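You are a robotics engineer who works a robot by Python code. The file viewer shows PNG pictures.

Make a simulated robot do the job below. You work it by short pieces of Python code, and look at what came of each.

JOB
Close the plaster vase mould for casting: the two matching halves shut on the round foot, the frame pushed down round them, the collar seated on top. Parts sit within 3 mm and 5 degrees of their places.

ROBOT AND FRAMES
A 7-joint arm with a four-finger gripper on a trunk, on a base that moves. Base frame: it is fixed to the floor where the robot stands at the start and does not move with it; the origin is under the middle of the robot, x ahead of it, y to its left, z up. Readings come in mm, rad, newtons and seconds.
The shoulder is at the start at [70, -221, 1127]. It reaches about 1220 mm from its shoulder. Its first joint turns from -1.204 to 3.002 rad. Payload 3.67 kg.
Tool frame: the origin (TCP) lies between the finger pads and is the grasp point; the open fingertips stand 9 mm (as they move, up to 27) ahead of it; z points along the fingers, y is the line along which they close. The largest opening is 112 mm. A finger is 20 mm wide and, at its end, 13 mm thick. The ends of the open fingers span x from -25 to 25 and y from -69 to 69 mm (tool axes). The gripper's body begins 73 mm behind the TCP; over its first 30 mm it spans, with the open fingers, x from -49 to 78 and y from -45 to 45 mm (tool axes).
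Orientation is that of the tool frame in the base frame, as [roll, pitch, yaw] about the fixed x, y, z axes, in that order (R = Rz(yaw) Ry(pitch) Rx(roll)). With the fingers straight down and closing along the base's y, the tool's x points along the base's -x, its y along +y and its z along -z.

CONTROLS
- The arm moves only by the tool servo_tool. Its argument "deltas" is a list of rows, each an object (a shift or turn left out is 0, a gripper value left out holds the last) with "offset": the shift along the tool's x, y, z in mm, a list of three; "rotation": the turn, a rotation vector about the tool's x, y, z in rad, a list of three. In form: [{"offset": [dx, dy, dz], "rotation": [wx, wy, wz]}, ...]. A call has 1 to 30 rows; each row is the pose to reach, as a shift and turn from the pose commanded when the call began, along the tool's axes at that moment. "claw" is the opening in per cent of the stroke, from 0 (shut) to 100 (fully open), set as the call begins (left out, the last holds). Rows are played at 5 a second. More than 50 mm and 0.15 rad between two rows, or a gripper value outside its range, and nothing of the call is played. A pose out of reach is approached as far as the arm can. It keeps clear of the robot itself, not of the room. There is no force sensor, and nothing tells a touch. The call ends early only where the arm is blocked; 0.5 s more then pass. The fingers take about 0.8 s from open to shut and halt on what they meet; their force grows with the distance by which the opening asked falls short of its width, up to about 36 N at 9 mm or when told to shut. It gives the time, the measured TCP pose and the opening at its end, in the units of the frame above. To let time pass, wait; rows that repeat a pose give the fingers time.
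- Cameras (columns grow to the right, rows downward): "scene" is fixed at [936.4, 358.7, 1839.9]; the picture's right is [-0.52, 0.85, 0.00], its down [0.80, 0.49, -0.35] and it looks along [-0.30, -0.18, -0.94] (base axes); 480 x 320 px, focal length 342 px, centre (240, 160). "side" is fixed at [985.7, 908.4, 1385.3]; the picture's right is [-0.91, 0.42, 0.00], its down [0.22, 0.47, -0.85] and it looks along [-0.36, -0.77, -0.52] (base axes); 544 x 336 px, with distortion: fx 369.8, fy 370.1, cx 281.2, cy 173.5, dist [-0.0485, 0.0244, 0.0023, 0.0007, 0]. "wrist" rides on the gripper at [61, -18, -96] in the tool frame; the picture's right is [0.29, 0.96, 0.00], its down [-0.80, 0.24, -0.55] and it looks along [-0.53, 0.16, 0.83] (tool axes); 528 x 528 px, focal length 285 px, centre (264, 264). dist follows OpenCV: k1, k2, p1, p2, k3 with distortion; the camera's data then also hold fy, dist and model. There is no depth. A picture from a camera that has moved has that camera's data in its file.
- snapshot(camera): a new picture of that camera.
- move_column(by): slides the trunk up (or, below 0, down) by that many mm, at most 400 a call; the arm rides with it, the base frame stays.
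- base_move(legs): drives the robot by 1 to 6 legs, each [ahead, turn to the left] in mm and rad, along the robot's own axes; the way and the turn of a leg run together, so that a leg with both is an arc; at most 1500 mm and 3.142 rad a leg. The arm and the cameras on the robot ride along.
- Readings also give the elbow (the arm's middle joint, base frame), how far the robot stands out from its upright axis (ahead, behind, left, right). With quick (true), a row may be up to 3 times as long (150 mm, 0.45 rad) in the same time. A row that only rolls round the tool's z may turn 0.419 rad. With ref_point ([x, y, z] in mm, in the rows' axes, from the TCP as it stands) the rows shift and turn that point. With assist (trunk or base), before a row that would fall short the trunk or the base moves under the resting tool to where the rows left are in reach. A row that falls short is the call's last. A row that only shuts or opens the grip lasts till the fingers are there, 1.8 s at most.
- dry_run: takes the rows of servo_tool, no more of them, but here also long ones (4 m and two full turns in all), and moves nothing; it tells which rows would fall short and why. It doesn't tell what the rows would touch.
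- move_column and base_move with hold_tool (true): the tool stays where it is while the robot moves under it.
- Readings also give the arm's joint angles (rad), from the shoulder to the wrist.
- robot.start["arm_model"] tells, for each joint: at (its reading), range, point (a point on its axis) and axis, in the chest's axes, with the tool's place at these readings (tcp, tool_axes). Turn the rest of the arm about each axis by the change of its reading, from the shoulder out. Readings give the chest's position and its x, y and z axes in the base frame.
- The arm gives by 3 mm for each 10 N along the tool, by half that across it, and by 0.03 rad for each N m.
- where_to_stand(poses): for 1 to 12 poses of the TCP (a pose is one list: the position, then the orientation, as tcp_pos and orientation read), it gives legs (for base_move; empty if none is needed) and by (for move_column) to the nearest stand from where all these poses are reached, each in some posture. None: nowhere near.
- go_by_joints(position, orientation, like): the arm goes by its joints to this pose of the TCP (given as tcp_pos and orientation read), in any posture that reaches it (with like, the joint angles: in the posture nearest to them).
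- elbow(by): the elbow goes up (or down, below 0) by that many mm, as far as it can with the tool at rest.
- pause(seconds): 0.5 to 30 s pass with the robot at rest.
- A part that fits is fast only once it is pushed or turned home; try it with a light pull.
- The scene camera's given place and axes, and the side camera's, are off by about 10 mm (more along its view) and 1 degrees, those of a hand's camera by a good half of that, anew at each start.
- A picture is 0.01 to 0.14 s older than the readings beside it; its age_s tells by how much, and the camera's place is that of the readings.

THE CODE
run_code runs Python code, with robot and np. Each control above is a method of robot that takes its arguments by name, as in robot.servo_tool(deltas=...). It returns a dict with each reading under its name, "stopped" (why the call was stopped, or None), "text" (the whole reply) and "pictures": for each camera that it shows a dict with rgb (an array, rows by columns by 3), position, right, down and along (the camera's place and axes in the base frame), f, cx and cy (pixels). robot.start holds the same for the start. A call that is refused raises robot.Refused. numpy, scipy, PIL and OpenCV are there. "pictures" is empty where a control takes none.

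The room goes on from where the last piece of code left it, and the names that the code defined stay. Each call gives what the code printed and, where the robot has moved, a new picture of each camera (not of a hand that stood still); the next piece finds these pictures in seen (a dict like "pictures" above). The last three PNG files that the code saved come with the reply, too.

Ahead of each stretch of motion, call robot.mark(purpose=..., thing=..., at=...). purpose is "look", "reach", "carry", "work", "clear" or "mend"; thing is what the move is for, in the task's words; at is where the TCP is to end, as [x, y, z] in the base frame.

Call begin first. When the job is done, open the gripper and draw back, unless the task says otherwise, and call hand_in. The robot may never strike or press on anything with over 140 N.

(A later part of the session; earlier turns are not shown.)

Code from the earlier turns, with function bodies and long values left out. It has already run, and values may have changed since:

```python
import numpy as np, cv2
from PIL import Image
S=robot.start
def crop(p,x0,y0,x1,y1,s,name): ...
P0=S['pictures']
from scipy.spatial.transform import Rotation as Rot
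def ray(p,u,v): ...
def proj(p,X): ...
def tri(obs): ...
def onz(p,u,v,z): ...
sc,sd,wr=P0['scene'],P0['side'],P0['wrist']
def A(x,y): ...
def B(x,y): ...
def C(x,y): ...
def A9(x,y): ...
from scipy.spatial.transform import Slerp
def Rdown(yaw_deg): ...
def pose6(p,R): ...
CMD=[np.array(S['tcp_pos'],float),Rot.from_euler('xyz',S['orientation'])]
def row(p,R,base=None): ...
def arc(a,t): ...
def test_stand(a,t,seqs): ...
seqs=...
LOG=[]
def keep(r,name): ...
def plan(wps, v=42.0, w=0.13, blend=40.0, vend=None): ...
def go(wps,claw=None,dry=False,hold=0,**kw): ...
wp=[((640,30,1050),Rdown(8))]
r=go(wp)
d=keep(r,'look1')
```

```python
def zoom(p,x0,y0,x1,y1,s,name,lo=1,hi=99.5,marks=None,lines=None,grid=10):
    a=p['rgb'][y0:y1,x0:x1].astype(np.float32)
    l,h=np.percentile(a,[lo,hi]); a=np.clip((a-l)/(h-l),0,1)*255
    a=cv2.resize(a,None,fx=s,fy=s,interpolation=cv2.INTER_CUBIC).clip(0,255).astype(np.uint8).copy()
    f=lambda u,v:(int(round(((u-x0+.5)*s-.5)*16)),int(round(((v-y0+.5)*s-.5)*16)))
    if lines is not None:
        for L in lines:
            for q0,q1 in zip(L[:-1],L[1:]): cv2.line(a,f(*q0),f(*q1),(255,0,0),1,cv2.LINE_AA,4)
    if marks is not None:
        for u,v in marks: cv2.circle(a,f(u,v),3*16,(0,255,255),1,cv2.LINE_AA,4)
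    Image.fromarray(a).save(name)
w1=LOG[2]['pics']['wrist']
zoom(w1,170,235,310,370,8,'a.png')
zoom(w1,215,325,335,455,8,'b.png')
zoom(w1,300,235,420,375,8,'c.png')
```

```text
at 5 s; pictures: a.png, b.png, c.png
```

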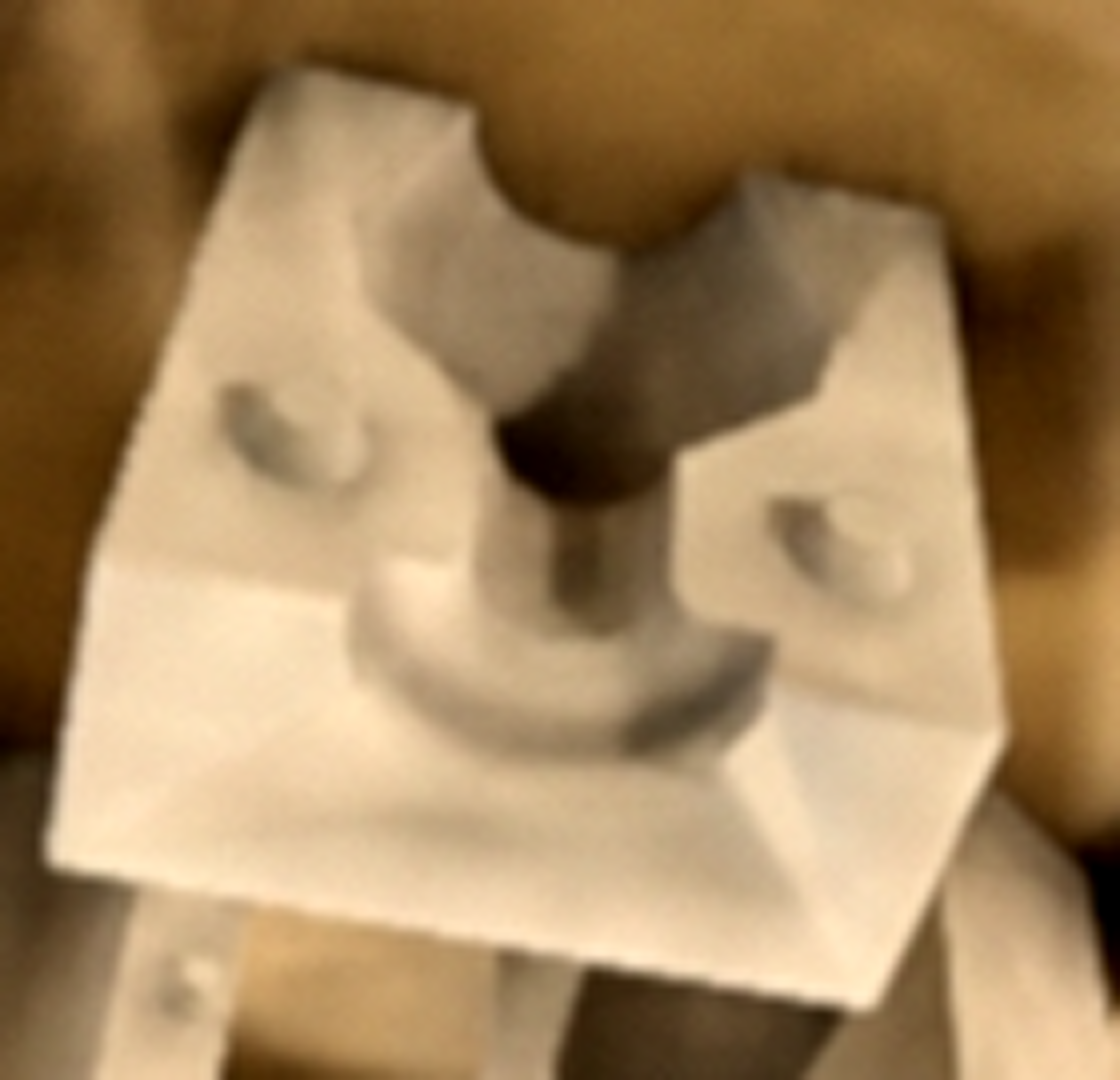

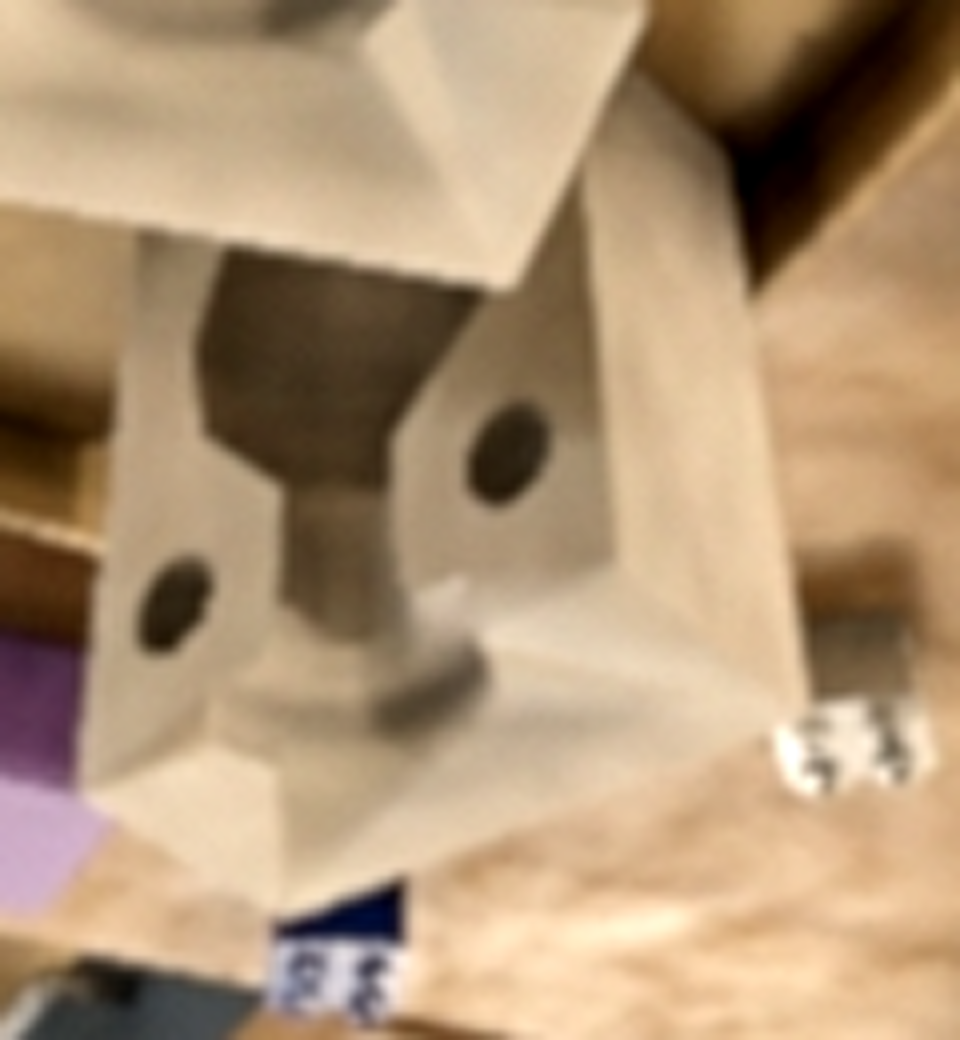

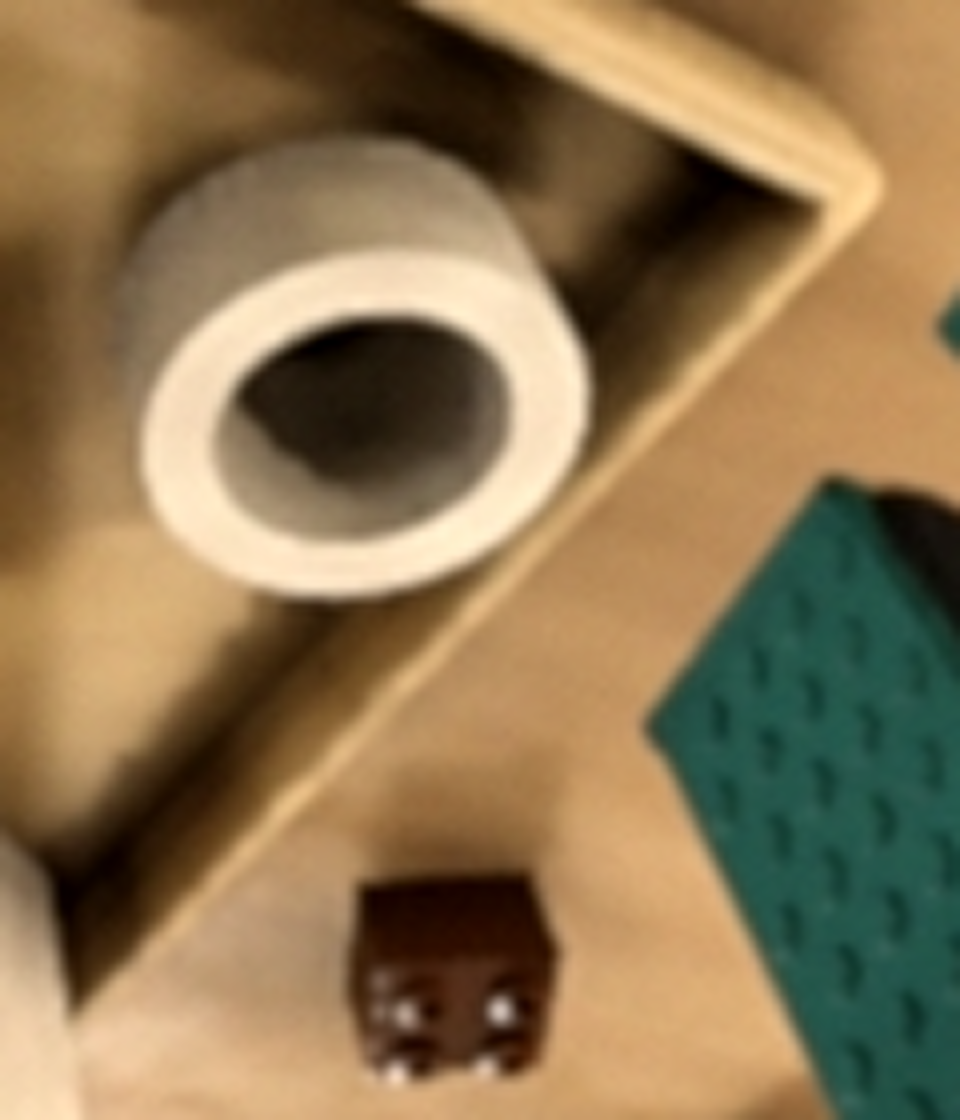

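```python
def cam_in_tool(d):
    p=d['pics']['wrist']; Ri=d['R'].inv()
    return Ri.apply(p['position']-d['p']), np.array([Ri.apply(p[k]) for k in ('right','down','along')])
np.set_printoptions(precision=3)
for d in LOG: print(cam_in_tool(d))
c0,M0=cam_in_tool(LOG[2])
pt=dict(position=c0,right=M0[0],down=M0[1],along=M0[2],f=w1['f'],cx=264,cy=264)
FP=np.array([[x,y,9] for y in (-56,56) for x in (25,5,-5,-25)])
m=proj(pt,FP); print(m)
zoom(w1,90,120,170,290,7,'a.png',marks=m,hi=100)
zoom(w1,365,220,475,345,8,'b.png',marks=m,hi=100)
zoom(LOG[1]['pics']['wrist'],90,120,170,290,7,'c.png',marks=m,hi=100)
```

```text
(array([ 60.618, -18.921, -96.81 ]), array([[ 0.288,  0.958, -0.001],
       [-0.798,  0.239, -0.554],
       [-0.53 ,  0.16 ,  0.833]]))
(array([ 61.684, -18.05 , -95.828]), array([[ 0.289,  0.957,  0.   ],
       [-0.796,  0.24 , -0.555],
       [-0.531,  0.16 ,  0.832]]))
(array([ 60.306, -20.401, -94.976]), array([[ 0.289,  0.957, -0.001],
       [-0.798,  0.24 , -0.553],
       [-0.529,  0.161,  0.833]]))
[[136.944 155.516]
 [134.212 207.186]
 [133.035 229.466]
 [130.976 268.412]
 [416.098 237.246]
 [390.691 274.897]
 [379.5   291.482]
 [359.584 320.996]]
at 5 s; pictures: a.png, b.png, c.png
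```

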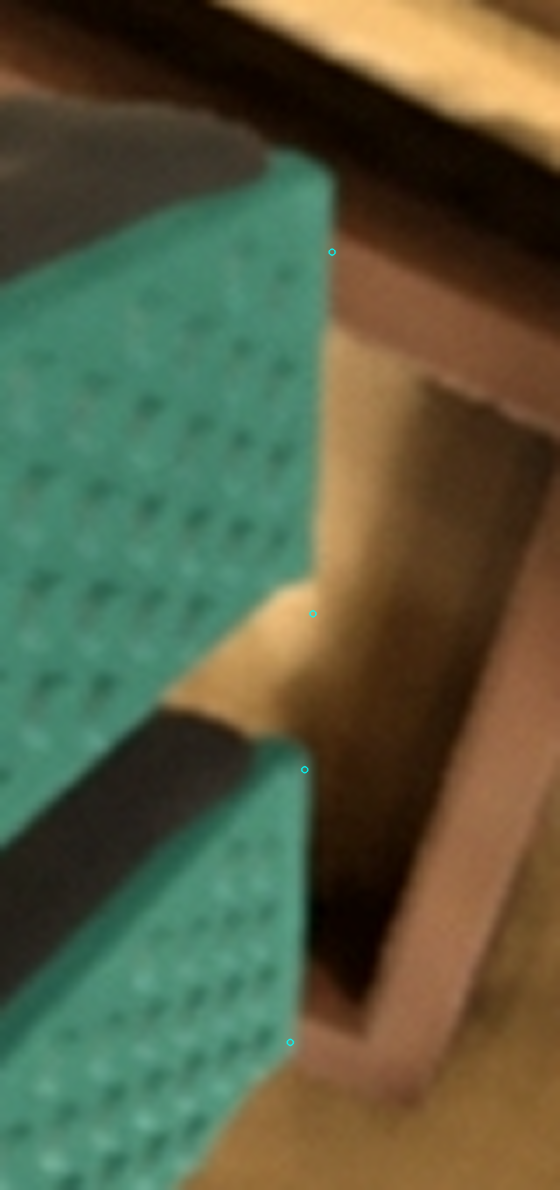

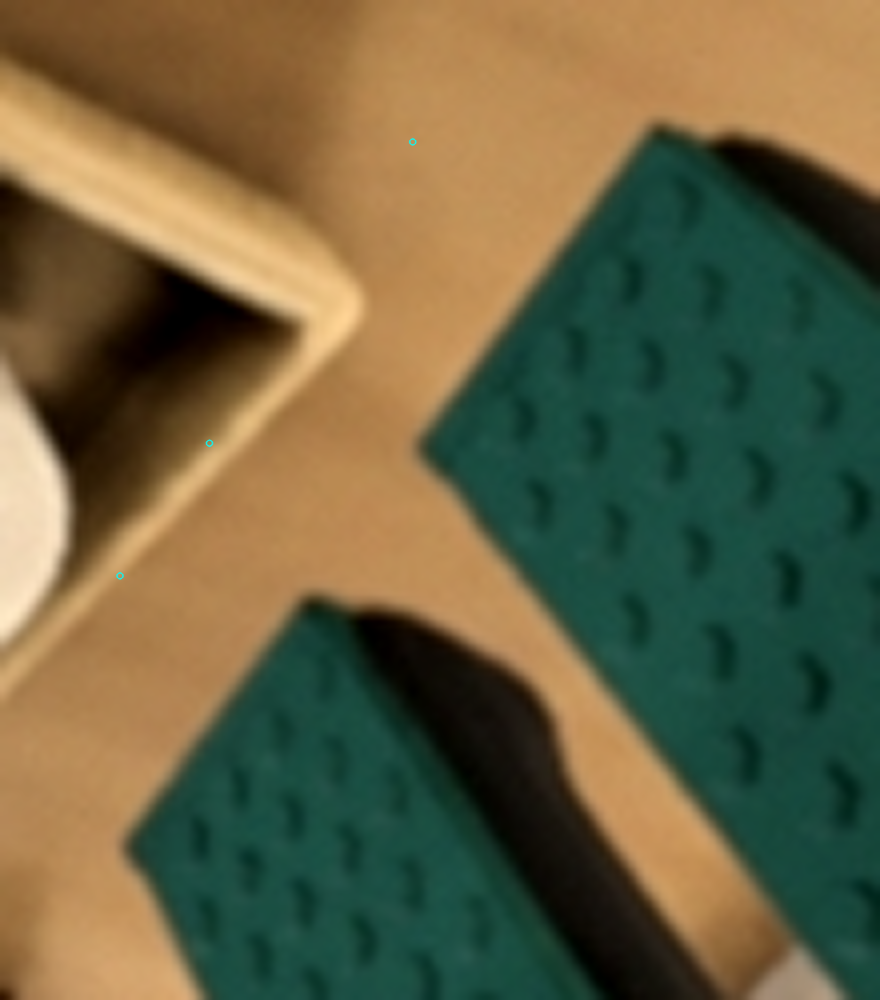

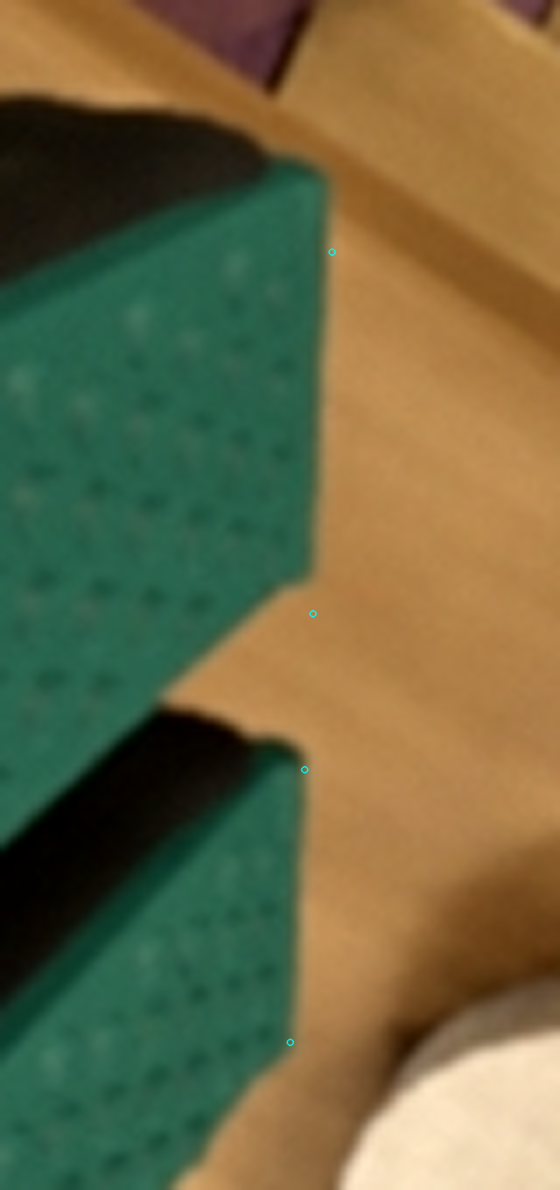

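```python
q=robot.snapshot(camera='wrist'); print(q['text']); print({k:v for k,v in q['pictures']['wrist'].items() if k!='rgb'}); print({k:v for k,v in w1.items() if k!='rgb'}); print({k:v for k,v in seen['wrist'].items() if k!='rgb'})
zoom(LOG[0]['pics']['wrist'],280,285,380,370,10,'a.png',hi=100)
zoom(LOG[1]['pics']['wrist'],130,250,240,345,10,'b.png',hi=100)
zoom(w1,0,30,200,290,4,'c.png',hi=100)
```

```text
taken
{'position': array([ 581.3,    2.1, 1145. ]), 'right': array([-0.419,  0.908,  0.008]), 'down': array([0.757, 0.345, 0.554]), 'along': array([ 0.5  ,  0.238, -0.832]), 'f': 284.8, 'cx': 264.0, 'cy': 264.0, 'age_s': 0.132}
{'position': array([ 581.3,    2.1, 1145. ]), 'right': array([-0.419,  0.908,  0.008]), 'down': array([0.757, 0.345, 0.554]), 'along': array([ 0.5  ,  0.238, -0.832]), 'f': 284.8, 'cx': 264.0, 'cy': 264.0, 'age_s': 0.132}
{'position': array([ 581.3,    2.1, 1145. ]), 'right': array([-0.419,  0.908,  0.008]), 'down': array([0.757, 0.345, 0.554]), 'along': array([ 0.5  ,  0.238, -0.832]), 'f': 284.8, 'cx': 264.0, 'cy': 264.0, 'age_s': 0.132}
at 5 s; pictures: a.png, b.png, c.png
```

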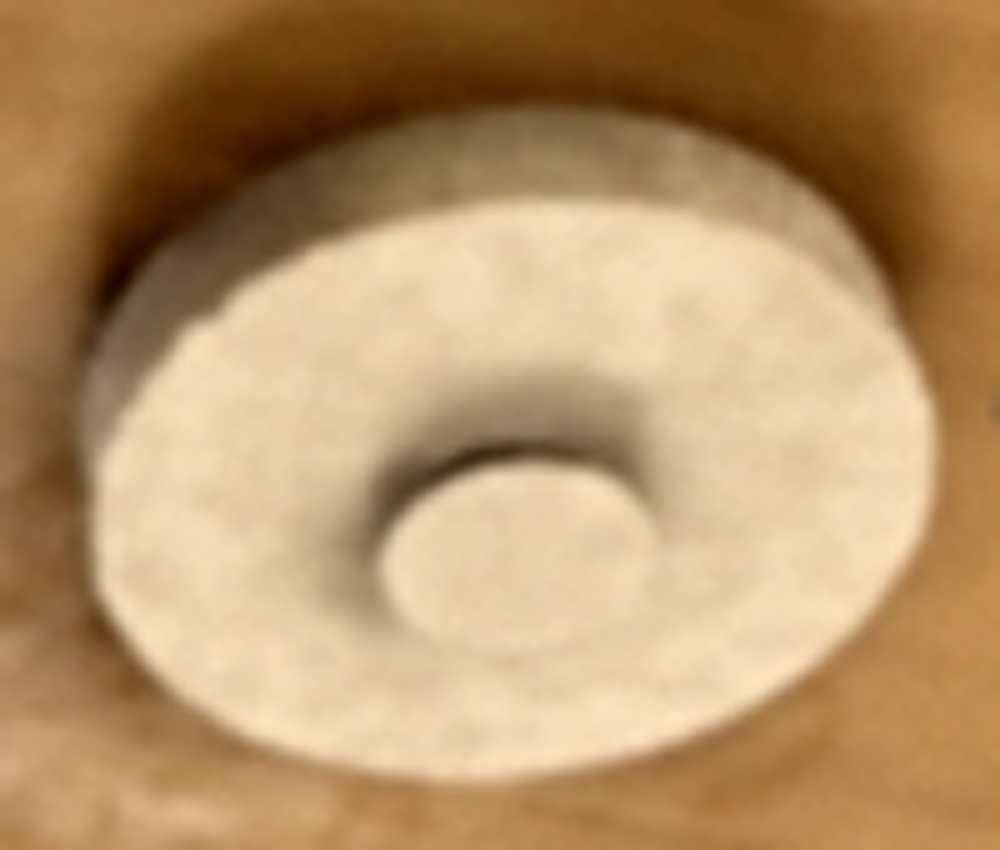

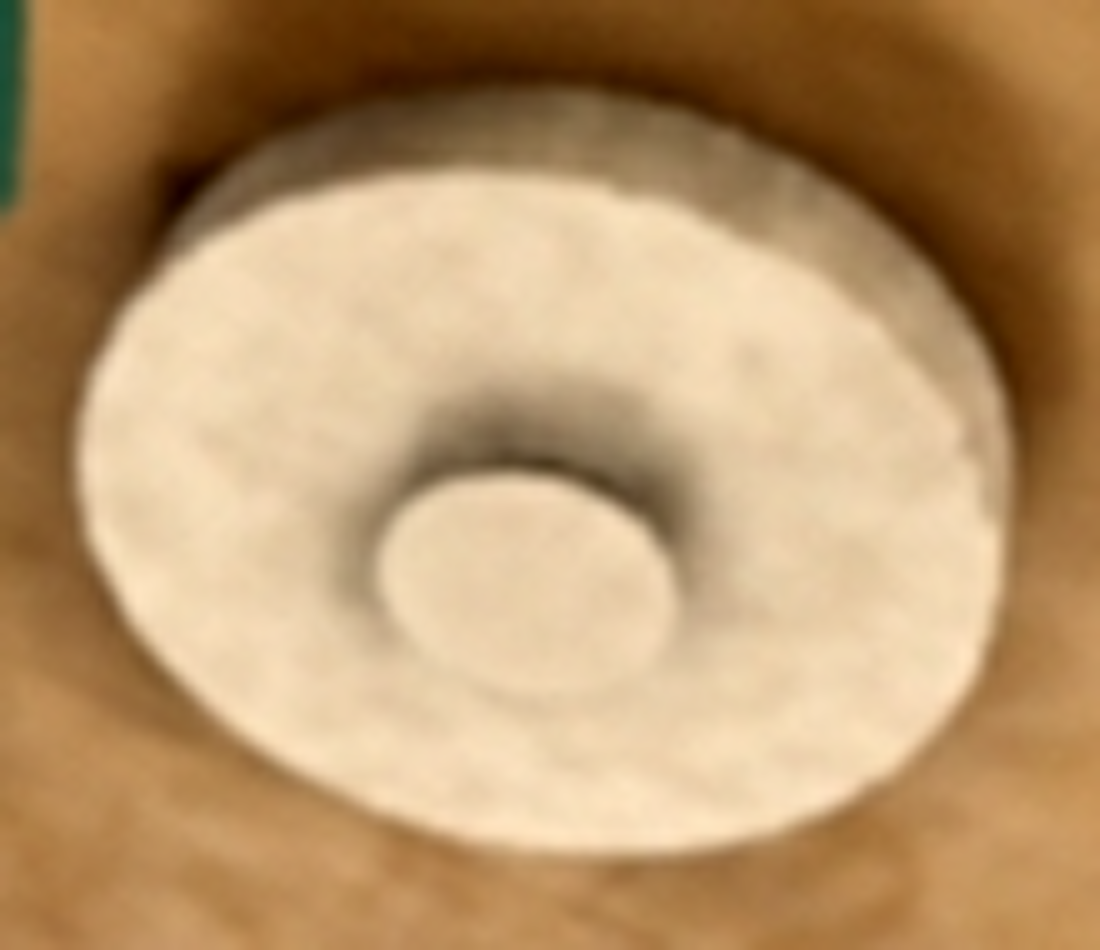

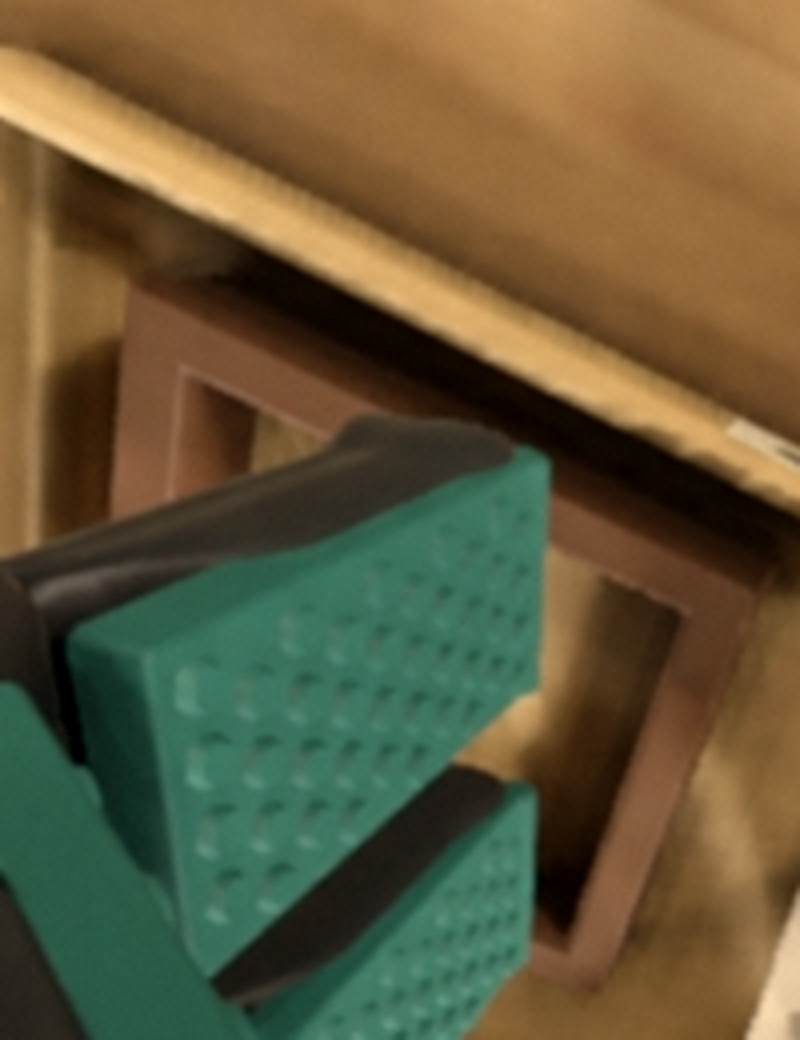

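```python
from scipy.optimize import least_squares
from scipy.ndimage import map_coordinates, gaussian_filter
CN=np.array([61.,-18.3,-96.]); 
u_,_,v_=np.linalg.svd(np.mean([cam_in_tool(d)[1] for d in LOG[:3]],0)); MN=u_@v_
PAR={};PRI={}
def par(n,v,s=1e3):
    PAR[n]=np.atleast_1d(np.array(v,float)); PRI[n]=(PAR[n].copy(),np.broadcast_to(np.array(s,float),PAR[n].shape).copy())
par('mount',np.zeros(6),[5,5,5,.6,.6,.6]); par('scene',np.zeros(6),[10,10,15,1,1,1]); par('side',np.zeros(6),[10,10,15,1,1,1])
def adj(p,e):
    M=np.array([p['right'],p['down'],p['along']]); u,_,v=np.linalg.svd(M); M=u@v
    q={k:x for k,x in p.items() if k!='rgb'}
    q['position']=np.array(p['position'])+e[:3]@M
    M2=Rot.from_rotvec(np.radians(e[3:])).as_matrix().T@M
    q['right'],q['down'],q['along']=M2
    return q
TOOLCAM=dict(position=CN,right=MN[0],down=MN[1],along=MN[2],f=w1['f'],cx=264.,cy=264.)
def cam(key,P=None):
    P=P or PAR
    if key=='tool': return adj(TOOLCAM,P['mount'])
    c,i=key
    if c=='wrist': return adj(LOG[i]['pics']['wrist'],P['mount']+P['n%d'%i])
    return adj(LOG[0]['pics'][c],P[c])
def img(key): return LOG[key[1]]['pics'][key[0]]
def addview(i,s=1): par('n%d'%i,np.zeros(6),np.array([.6,.6,.6,.08,.08,.08])*s)
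addview(0,2);addview(1);addview(2)
par('fing',[9,56,25,5],[1.5,.4,.7,.7])   # tip z, half gap, x outer, x inner
par('z',[835,845],[30,30])   # table, tray floor
par('half',[97,48,99,49,105],[10,10,10,10,20])  # Wtop,Ttop,Wbot,Tbot,H
par('A',[720,31,7.7]); par('C',[851,104,61])  # parting face middle, yaw (local +x = into the half)
par('foot',[736,462,80,28,25,12],[50,50,20,20,10,10]) # x,y,R,h,knob r,knob h
par('collar',[714,155,29,20,35],[50,50,10,10,15])
par('frame',[705,-118,-5,124,124,100,100,28],[50,50,20,20,20,20,20,15])
def halfpts(P,n):
    Wt,Tt,Wb,Tb,H=P['half']; x,y,a=P[n][:3]; z=P['z'][1] if len(P[n])==3 else P[n][3]
    L=np.array([[0,-Wt/2,H],[0,Wt/2,H],[Tt,Wt/2,H],[Tt,-Wt/2,H],[0,-Wb/2,0],[0,Wb/2,0],[Tb,Wb/2,0],[Tb,-Wb/2,0]])
    R=Rot.from_euler('z',a,degrees=True)
    if len(P[n])==6: R=R*Rot.from_rotvec(np.radians([P[n][4],P[n][5],0]))
    return R.apply(L)+[x,y,z]
def framepts(P,n='frame'):
    x,y,a=P[n][:3]; ox,oy,ix,iy,h=P['frame'][3:]; z=P['z'][1]
    s=np.array([[-1,-1],[-1,1],[1,1],[1,-1]])/2
    L=np.r_[np.c_[s*[ox,oy],[h]*4],np.c_[s*[ix,iy],[h]*4],np.c_[s*[ox,oy],[0]*4],np.c_[s*[ix,iy],[0]*4]]
    return Rot.from_euler('z',a,degrees=True).apply(L)+[x,y,z]
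def circ(c,r,z,t): t=np.radians(t); return np.c_[c[0]+r*np.cos(t),c[1]+r*np.sin(t),z+0*t]
OBS=[]  # (key, fn(P)->Nx3, uv, normals or None, sigma, tag)
def pts(key,fn,uv,s=.7,tag=''): OBS.append((key,fn,np.atleast_2d(np.array(uv,float)),None,s,tag))
def Z(x0,y0,s): return lambda *q:[(x0+(x+.5)/s-.5,y0+(y+.5)/s-.5) for x,y in q]
def hp(n,ix): return lambda P:halfpts(P,n)[ix]
W0,W1,W2,SC,SD=('wrist',0),('wrist',1),('wrist',2),('scene',0),('side',0)
def fing(P):
    z,g,xo,xi=P['fing']; return np.array([[x,y,z] for y in (-g,g) for x in (xo,xi,-xi,-xo)])
pts('tool',fing,Z(90,120,7)((331,178),(312,578),(308,755),(296,1048))+Z(365,220,8)((655,130),(417,447),(308,600),(124,848)),1.,'fing')
pts(W2,hp('A',[0,1,2,3,4,5]),Z(170,235,8)((96,550),(1006,742),(873,1012),(47,862),(285,60),(940,215)),.6,'A')
pts(W2,hp('C',[0,1,2,3,6]),Z(215,325,8)((76,793),(620,565),(812,712),(272,925),(727,150)),.8,'C')
pts(SC,hp('A',[0,1,2,3,6]),Z(100,140,9)((590,53),(868,170),(808,315),(511,192),(843,392)),.6,'A')
pts(SC,hp('C',[0,1,2,3,6,7]),Z(100,140,9)((522,670),(825,503),(884,648),(592,808),(930,705),(655,860)) if 0 else Z(100,140,9)((522,670),(825,503),(884,648),(592,808),(930,705),(655,860)),.7,'Cx')
OBS.pop()
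print(proj(sc,halfpts(PAR,'C')), Z(100,140,9)((522,670),(825,503),(884,648),(592,808),(930,705),(655,860)))
print(proj(sd,halfpts(PAR,'C')));print(proj(w1,halfpts(PAR,'C')),Z(215,325,8)((76,793),(620,565),(812,712),(272,925),(727,150)))
```

```text
[[157.954 213.644]
 [191.011 195.835]
 [199.246 211.283]
 [165.799 229.679]
 [165.75  221.11 ]
 [196.073 204.577]
 [203.727 218.924]
 [173.078 235.958]] [(157.55555555555554, 214.0), (191.22222222222223, 195.44444444444446), (197.77777777777777, 211.55555555555554), (165.33333333333331, 229.33333333333331), (202.88888888888889, 217.88888888888889), (172.33333333333331, 235.11111111111111)]
[[171.678 156.791]
 [210.619 158.015]
 [205.844 168.101]
 [165.119 166.731]
 [177.502 192.281]
 [215.041 193.76 ]
 [210.675 205.088]
 [171.487 203.443]]
[[212.233 395.278]
 [279.815 363.962]
 [303.419 385.277]
 [237.86  412.848]
 [221.824 329.5  ]
 [276.294 299.284]
 [295.496 319.899]
 [242.35  347.15 ]] [(224.0625, 423.6875), (292.0625, 395.1875), (316.0625, 413.5625), (248.5625, 440.1875), (305.4375, 343.3125)]
at 5 s; pictures: none, as the robot has not moved
```

```python
pts(SC,hp('C',[0,1,2,3,6,7]),Z(100,140,9)((522,670),(825,503),(884,648),(592,808),(930,705),(655,860)),.7,'C')
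pts(SD,hp('C',[1,2,3,6,7]),Z(140,120,9)((592,352),(535,440),(177,428),(580,730),(238,755)),.8,'C')
pts(SD,hp('A',[0,1,2,3,5,6]),Z(140,120,9)((730,97),(872,215),(725,252),(575,130),(885,515),(742,555)),.8,'A')
par('t1',[658,207,860]);par('t2',[975,192,860]);par('t3',[951,-234,860]);par('t4',[627,-220,860])
tp=lambda *ns:(lambda P:np.array([P[n] for n in ns]))
pts(SC,tp('t1','t2','t3','t4'),[A(924,400)[1:],A(587,860)[1:],A(46,450)[1:],A(402,54)[1:]],1,'tray')
pts(SD,tp('t1','t2','t3','t4'),[B(795,380)[1:],B(133,530)[1:],B(80,162)[1:],B(575,87)[1:]],1.2,'tray')
pts(W0,tp('t1','t2'),[C(524,150)[1:],C(395,618)[1:]],1.2,'tray')
pts(W2,tp('t1'),Z(300,235,8)((885,182)),1.2,'tray')
knob=lambda P:np.array([[P['foot'][0],P['foot'][1],P['z'][0]+P['foot'][3]+P['foot'][5]]])
pts(SC,knob,Z(270,200,10)((397,372)),.5,'knob');pts(SD,knob,Z(250,228,11)((537,337)),.7,'knob');pts(W0,knob,Z(280,285,10)((518,558)),.7,'knob');pts(W1,knob,Z(130,250,10)((528,585)),.7,'knob')
colc=lambda P:np.array([[P['collar'][0],P['collar'][1],P['z'][1]+P['collar'][4]]])
pts(SC,colc,[A(797,417)[1:]],.7,'col');pts(SD,colc,Z(140,120,9)((1000,502)),.7,'col');pts(W0,colc,[C(345,260)[1:]],.8,'col');pts(W2,colc,Z(300,235,8)((364,428)),.8,'col')
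fp=lambda ix,n='frame':(lambda P:framepts(P,n)[ix])
pts(W2,fp([4,5,6]),Z(0,30,4)((181,366),(692,612),(570,955)),.8,'frame')
pts(SC,fp([0,1,2,3,4,5,6,7]),Z(110,100,12)((428,118),(798,380),(478,745),(108,468),(435,180),(728,378),(468,680),(165,462)),.8,'frame')
def solve(free=None,verbose=True,obs=None):
    obs=OBS if obs is None else obs
    names=[n for n in PAR if free is None or n in free]; sz=np.cumsum([0]+[len(PAR[n]) for n in names])
    def unpack(x):
        P=dict(PAR); P.update({n:x[sz[i]:sz[i+1]] for i,n in enumerate(names)}); return P
    def parts(P):
        cams={};out=[]
        for key,fn,uv,nrm,s,tag in obs:
            if key is None: out.append(np.atleast_1d(fn(P))/s); continue
            if key not in cams: cams[key]=cam(key,P)
            e=proj(cams[key],fn(P))-uv
            out.append((e.ravel() if nrm is None else (e*nrm).sum(1))/s)
        return out
    def res(x):
        P=unpack(x); r=np.concatenate(parts(P)); r=np.sign(r)*np.sqrt(2*4*(np.sqrt(1+r*r/4)-1))
        return np.concatenate([r]+[(P[n]-PRI[n][0])/PRI[n][1] for n in names])
    x0=np.concatenate([PAR[n] for n in names])
    def jac(x):
        r0=res(x); J=np.empty((len(r0),len(x)))
        for i in range(len(x)):
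            y=x.copy(); y[i]+=1e-3; J[:,i]=(res(y)-r0)/1e-3
        return J
    s=least_squares(res,x0,jac=jac,x_scale='jac',max_nfev=25,ftol=1e-5)
    PAR.update({k:v.copy() for k,v in unpack(s.x).items()}); sd_=np.sqrt(np.diag(np.linalg.inv(s.jac.T@s.jac)))
    if verbose:
        for i,n in enumerate(names): print(n,PAR[n].round(2).tolist(),'+-',sd_[sz[i]:sz[i+1]].round(1).tolist())
        acc={}
        for o,e in zip(obs,parts(PAR)): acc.setdefault((o[0],o[5]),[]).append(e*o[4])
        print('; '.join('%s %s %.2f'%(k[0],k[1],np.sqrt(np.mean(np.concatenate(v)**2))) for k,v in acc.items()))
solve()
```

```text
mount [-5.97, -1.34, 10.87, -0.48, -0.68, 0.07] +- [0.6, 0.9, 1.4, 0.2, 0.2, 0.1]
scene [-0.39, 7.8, 3.6, -0.87, -0.24, -0.54] +- [6.0, 6.8, 4.5, 0.4, 0.4, 0.3]
side [-4.73, -1.81, 3.71, 0.23, -0.2, -0.35] +- [5.5, 6.0, 6.1, 0.4, 0.4, 0.4]
n0 [0.26, 0.22, 0.11, -0.02, 0.04, -0.05] +- [1.0, 1.0, 1.1, 0.1, 0.1, 0.1]
n1 [-0.0, 0.02, -0.0, -0.0, -0.0, -0.0] +- [0.6, 0.6, 0.6, 0.1, 0.1, 0.1]
n2 [-0.04, -0.11, -0.05, -0.0, -0.02, -0.0] +- [0.6, 0.6, 0.6, 0.1, 0.1, 0.1]
fing [8.13, 56.18, 24.77, 5.17] +- [1.4, 0.4, 0.3, 0.2]
z [848.73, 867.17] +- [18.0, 2.6]
half [95.43, 46.97, 93.55, 46.2, 99.0] +- [0.7, 0.6, 1.0, 1.0, 1.0]
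A [746.99, 49.21, 8.49] +- [1.3, 1.0, 0.3]
C [873.3, 118.15, 61.69] +- [1.9, 1.4, 0.5]
foot [747.22, 459.1, 80.0, 34.1, 25.0, 13.53] +- [2.1, 2.1, 20.0, 16.9, 10.0, 9.6]
collar [725.58, 154.09, 29.0, 20.0, 33.71] +- [1.4, 1.5, 10.0, 10.0, 1.5]
frame [738.18, -92.78, -3.84, 120.11, 122.62, 100.08, 99.61, 29.98] +- [1.7, 1.5, 0.4, 2.5, 2.7, 1.3, 1.2, 2.0]
t1 [672.82, 207.94, 880.06] +- [1.6, 1.9, 2.8]
t2 [987.75, 192.46, 883.92] +- [2.8, 2.6, 3.7]
t3 [968.38, -208.35, 880.19] +- [3.4, 6.5, 7.6]
t4 [651.48, -194.25, 876.7] +- [4.0, 6.8, 7.9]
tool fing 0.24; ('wrist', 2) A 0.26; ('wrist', 2) C 0.62; ('scene', 0) A 0.44; ('scene', 0) C 0.51; ('side', 0) C 1.24; ('side', 0) A 0.45; ('scene', 0) tray 0.17; ('side', 0) tray 0.85; ('wrist', 0) tray 1.04; ('wrist', 2) tray 0.63; ('scene', 0) knob 0.09; ('side', 0) knob 0.24; ('wrist', 0) knob 0.27; ('wrist', 1) knob 0.02; ('scene', 0) col 0.24; ('side', 0) col 0.28; ('wrist', 0) col 0.48; ('wrist', 2) col 0.12; ('wrist', 2) frame 0.16; ('scene', 0) frame 0.34
at 5 s; pictures: none, as the robot has not moved
```

```python
HE=[(0,1),(1,2),(2,3),(3,0),(4,5),(5,6),(6,7),(7,4),(0,4),(1,5),(2,6),(3,7)]
def wire(P,names=('A','C'),frame='frame'):
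    Ls=[]
    for n in names:
        X=halfpts(P,n); Ls+=[X[[a,b]] for a,b in HE]
    if frame:
        X=framepts(P,frame); Ls+=[X[[0,1,2,3,0]],X[[4,5,6,7,4]],X[[8,9,10,11,8]]]
    t=np.arange(0,361,10); f=P['foot']; z=P['z'][0]
    Ls+=[circ(f,f[2],z,t),circ(f,f[2],z+f[3],t),circ(f,f[4],z+f[3]+f[5],t)]
    c=P['collar']; z=P['z'][1]
    Ls+=[circ(c,c[2],z,t),circ(c,c[2],z+c[4],t),circ(c,c[3],z+c[4],t)]
    return Ls
def show(key,box,s,name,Ls=None,pic=None,**kw):
    c=cam(key); Ls=wire(PAR) if Ls is None else Ls
    Ls=[L for L in Ls if ((L-c['position'])@c['along']).min()>15]
    zoom(pic or img(key),*box,s,name,lines=[proj(c,L) for L in Ls],**kw)
show(W2,(160,230,390,450),5,'a.png'); show(SC,(100,100,240,245),7,'b.png'); show(SD,(140,120,270,215),9,'c.png')
```

```text
at 5 s; pictures: a.png, b.png, c.png
```

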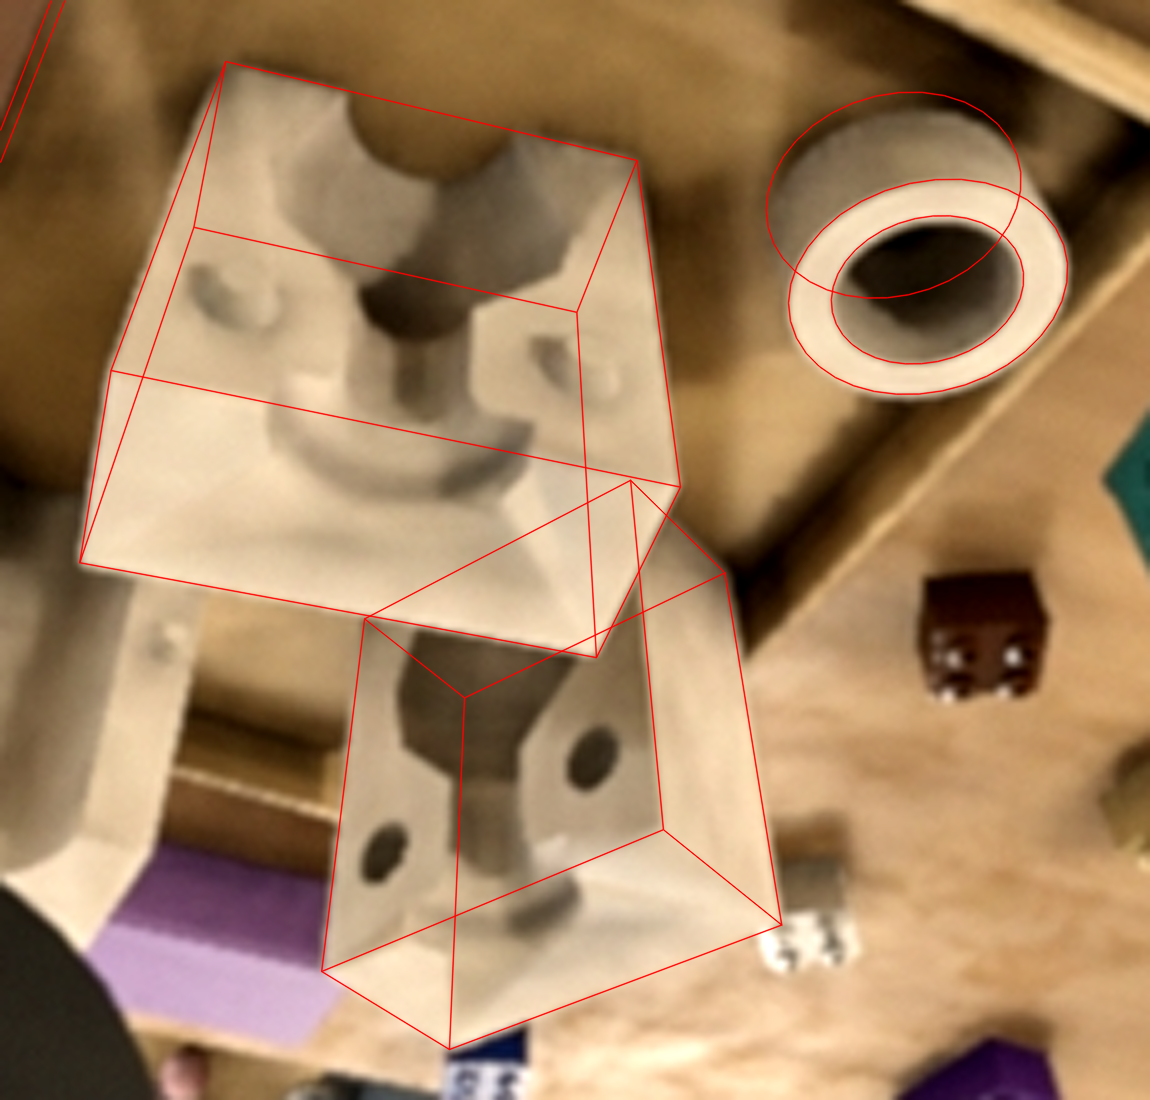

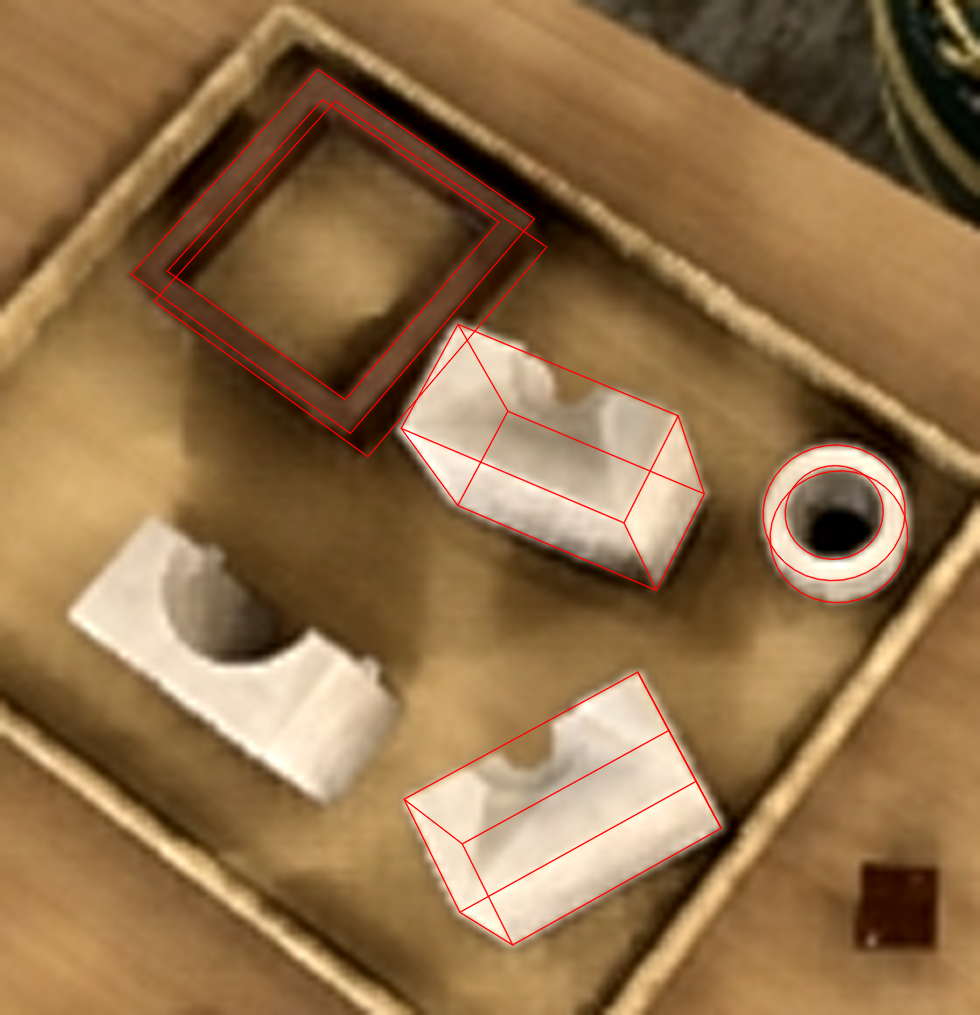

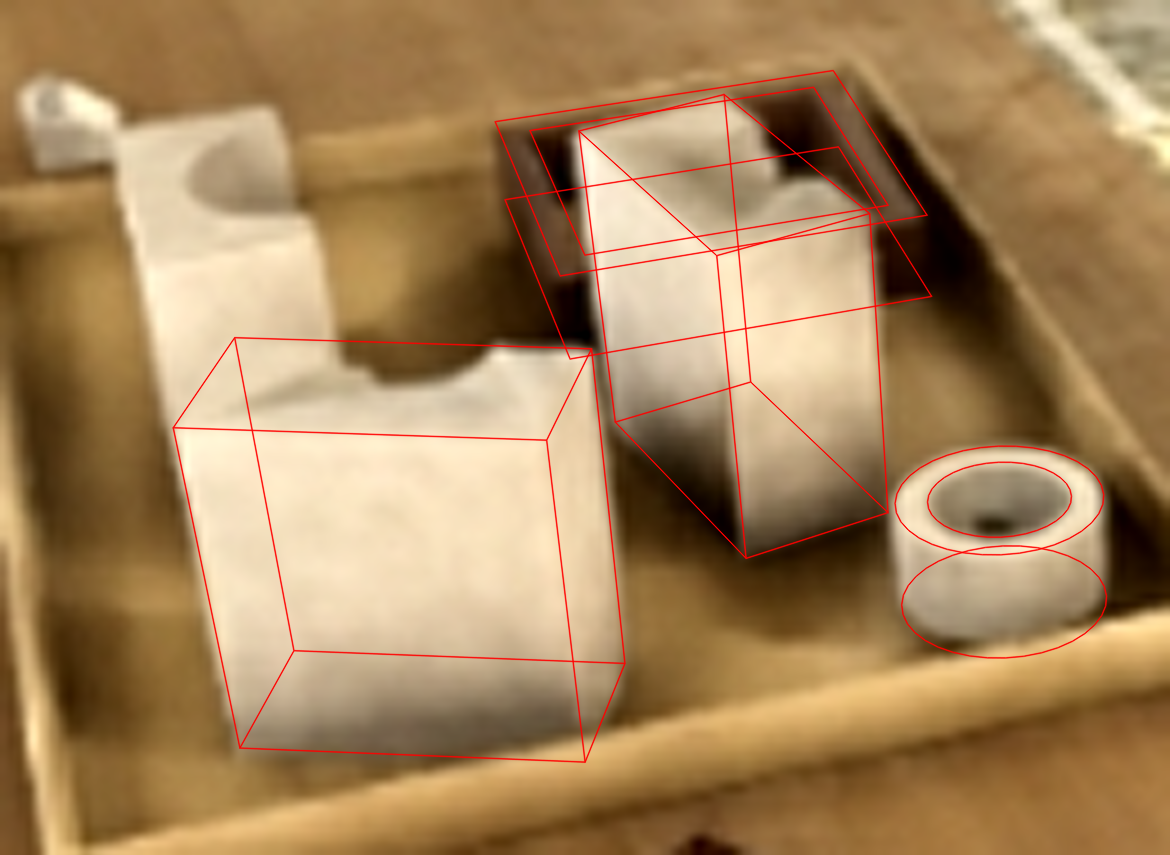

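```python
print(cam('tool'))
def dirv(a): return np.array([np.cos(np.radians(a)),np.sin(np.radians(a)),0])
def grasp_pose(n,z,back=28.5):
    x,y,a=PAR[n][:3]; return np.array([x,y,z])+back*dirv(a),Rdown(a)
gp=grasp_pose('A',1000)
robot.mark(purpose='reach',thing='mould half with keys',at=[float(gp[0][0]),float(gp[0][1]),934.])
r=go([gp],claw=100); d=keep(r,'preA'); addview(3); W3=('wrist',3)
show(W3,(60,0,460,400),3,'a.png')
```

```text
{'position': array([ 54.586, -22.594, -86.203]), 'right': array([0.281, 0.96 , 0.008]), 'down': array([-0.793,  0.237, -0.561]), 'along': array([-0.54 ,  0.151,  0.828]), 'f': 284.8, 'cx': 264.0, 'cy': 264.0}
t 6.8 tcp [775.4, 52.8, 1000.9] err [ 0.224 -0.611  0.9  ] rot err deg [0.37, 0.11, 0.14] w 111.9 j [1.937, 0.918, 1.328, 2.079, 1.791, 1.508, -1.815] elbow [692.2, -423.3, 1243.7]
at 7 s; pictures: scene, wrist, side, a.png
```

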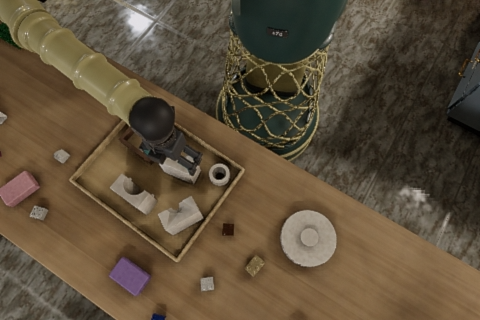

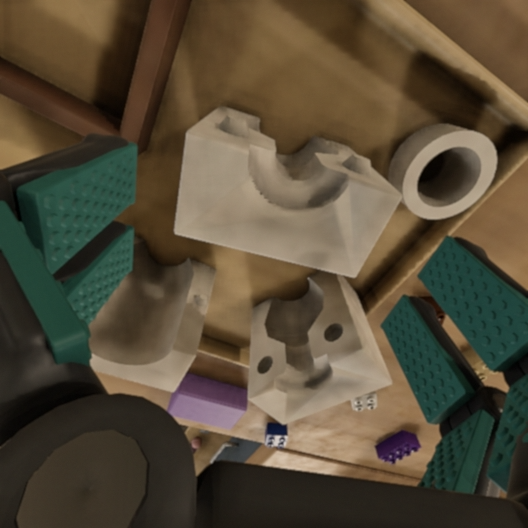

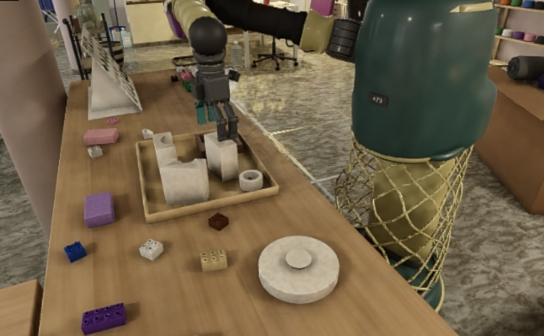

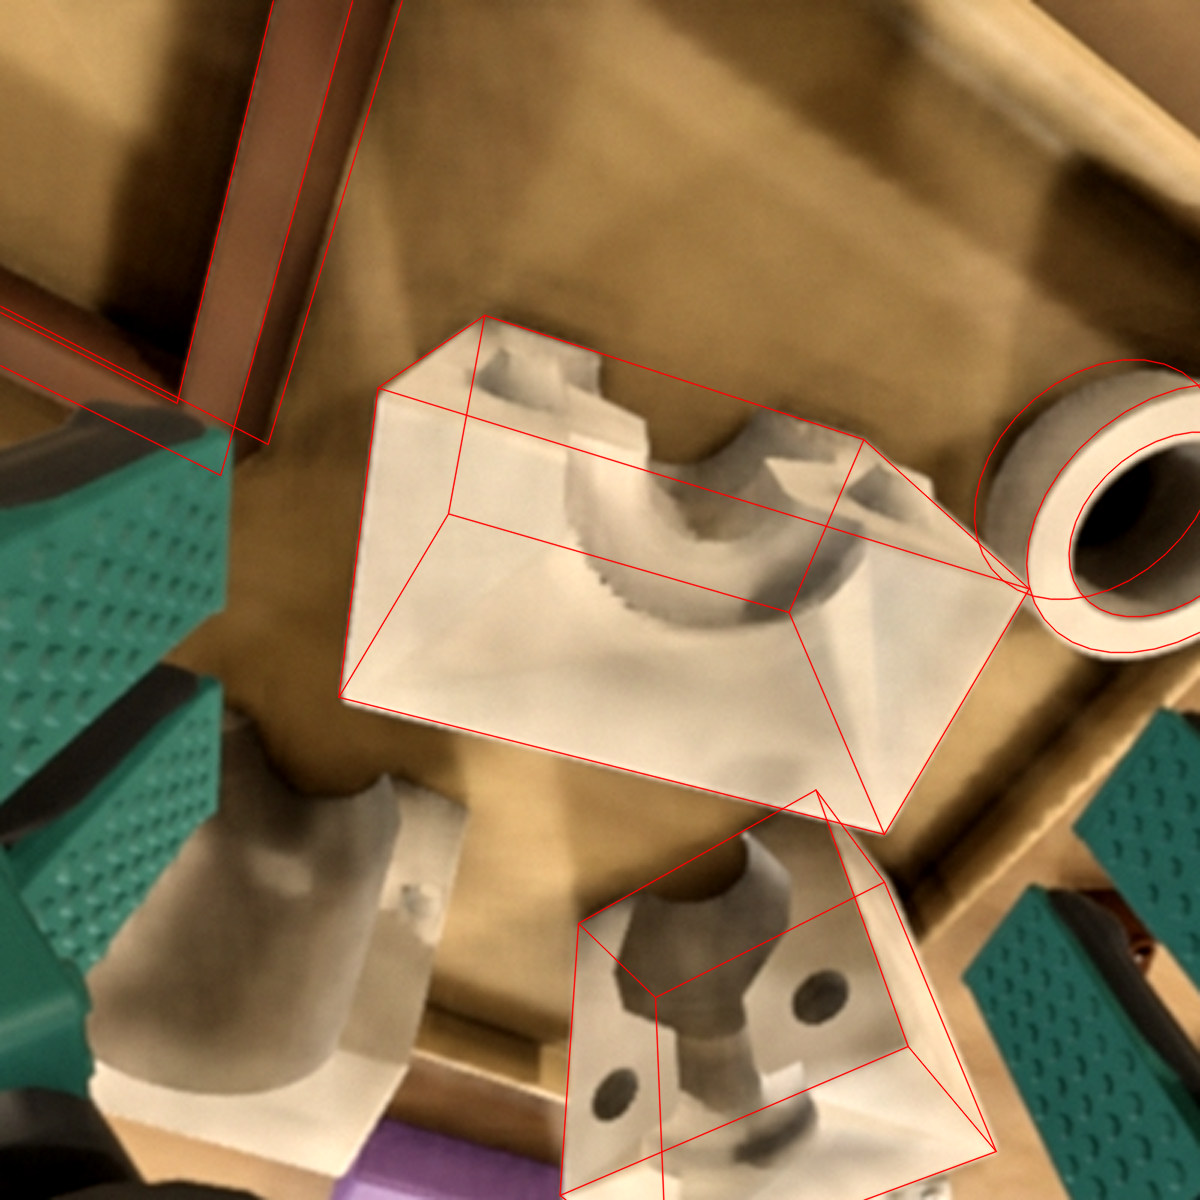

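```python
def seg(fn,a,b,t0=.1,t1=.9,n=8):
    t=np.linspace(t0,t1,n)[:,None]
    return lambda P:(lambda X:X[a]*(1-t)+X[b]*t)(fn(P))
def HH(n): return lambda P:halfpts(P,n)
EDG=[]
def edge(key,fn,tag,s=.5,rng=2.5,thr=4,pol=0): EDG.append((key,fn,tag,s,rng,thr,pol))
_G={}
def gimg(key):
    if key not in _G: _G[key]=gaussian_filter(img(key)['rgb'].astype(float),(.6,.6,0))
    return _G[key]
def find_edges(E=None):
    out=[]
    for key,fn,tag,s,rng,thr,pol in (E or EDG):
        uv=proj(cam(key),fn(PAR)); tg=np.gradient(uv,axis=0); tg/=np.linalg.norm(tg,axis=1)[:,None]; nr=np.c_[-tg[:,1],tg[:,0]]
        G=gimg(key); ds=np.arange(-rng-.5,rng+.51,.1); kp=[];U=[]
        for i in range(len(uv)):
            Q=uv[i]+ds[:,None,None]*nr[i]+np.array([-1.5,0,1.5])[None,:,None]*tg[i]
            if Q.min()<1 or Q[...,0].max()>G.shape[1]-2 or Q[...,1].max()>G.shape[0]-2: continue
            pr=np.stack([map_coordinates(G[...,c],[Q[...,1],Q[...,0]],order=1).mean(1) for c in range(3)],1)
            g=gaussian_filter(np.linalg.norm(pr[10:]-pr[:-10],axis=1),3,mode='nearest'); k=g.argmax()
            if g[k]>thr and 2<k<len(g)-3: kp.append(i);U.append(uv[i]+ds[k+5]*nr[i])
        if kp: out.append((key,(lambda P,fn=fn,kp=np.array(kp):fn(P)[kp]),np.array(U),nr[kp],s,tag))
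    return out
def cfoot(which,t0,t1,n=14):
    t=np.linspace(t0,t1,n)
    def f(P):
        F=P['foot'];z=P['z'][0]
        return circ(F,F[4] if which=='knob' else F[2],z+{'bot':0,'top':F[3],'knob':F[3]+F[5]}[which],t)
    return f
par('colsp',[5.],5)
def ccol(which,t0,t1,n=12):
    t=np.linspace(t0,t1,n)
    def f(P):
        F=P['collar'];z=P['z'][1]
        return circ(F,F[3] if which=='in' else F[2],z+(P['colsp'][0] if which=='bot' else F[4]),t)
    return f
for a,b in [(3,0),(2,3),(1,2)]: edge(W3,seg(HH('A'),a,b),'A')
edge(W3,seg(HH('A'),0,4,.15,.8),'Aside');edge(W3,seg(HH('A'),4,5,.08,.25,4),'Abot');edge(W3,seg(HH('A'),4,5,.78,.92,4),'Abot')
for a,b in [(3,0),(0,4),(1,5)]: edge(W2,seg(HH('A'),a,b),'A')
edge(W2,seg(HH('A'),1,2,.05,.25,3),'A');edge(W2,seg(HH('A'),2,3,.15,.7),'A');edge(W2,seg(HH('A'),4,5,.06,.25,4),'Abot');edge(W2,seg(HH('A'),4,5,.76,.94,4),'Abot')
for a,b in [(3,0),(2,3),(0,4),(2,6)]: edge(W3,seg(HH('C'),a,b),'C')
for a,b in [(3,0),(2,3),(0,4),(2,6)]: edge(W2,seg(HH('C'),a,b,.15,.8),'C')
for k in (W2,W3,W0): edge(k,ccol('in',0,345,16),'col'); edge(k,ccol('top',-80,20),'col')
edge(W2,ccol('bot',150,260),'colb',s=.8,rng=4); edge(W3,ccol('bot',220,300),'colb',s=.8,rng=4)
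pts(W3,hp('A',[0,1,2,3]),Z(60,0,3)((379,388),(1030,592),(885,836),(339,698)),1,'Ap')
# foot: rough start from picked points
PAR['z'][0]=862; PAR['foot'][2:]=[77,24,24,10]
show(W0,(280,285,380,370),10,'a.png',hi=100);show(W1,(130,250,240,345),10,'b.png',hi=100);show(SD,(250,228,350,310),10,'c.png',hi=100)
```

```text
at 7 s; pictures: a.png, b.png, c.png
```

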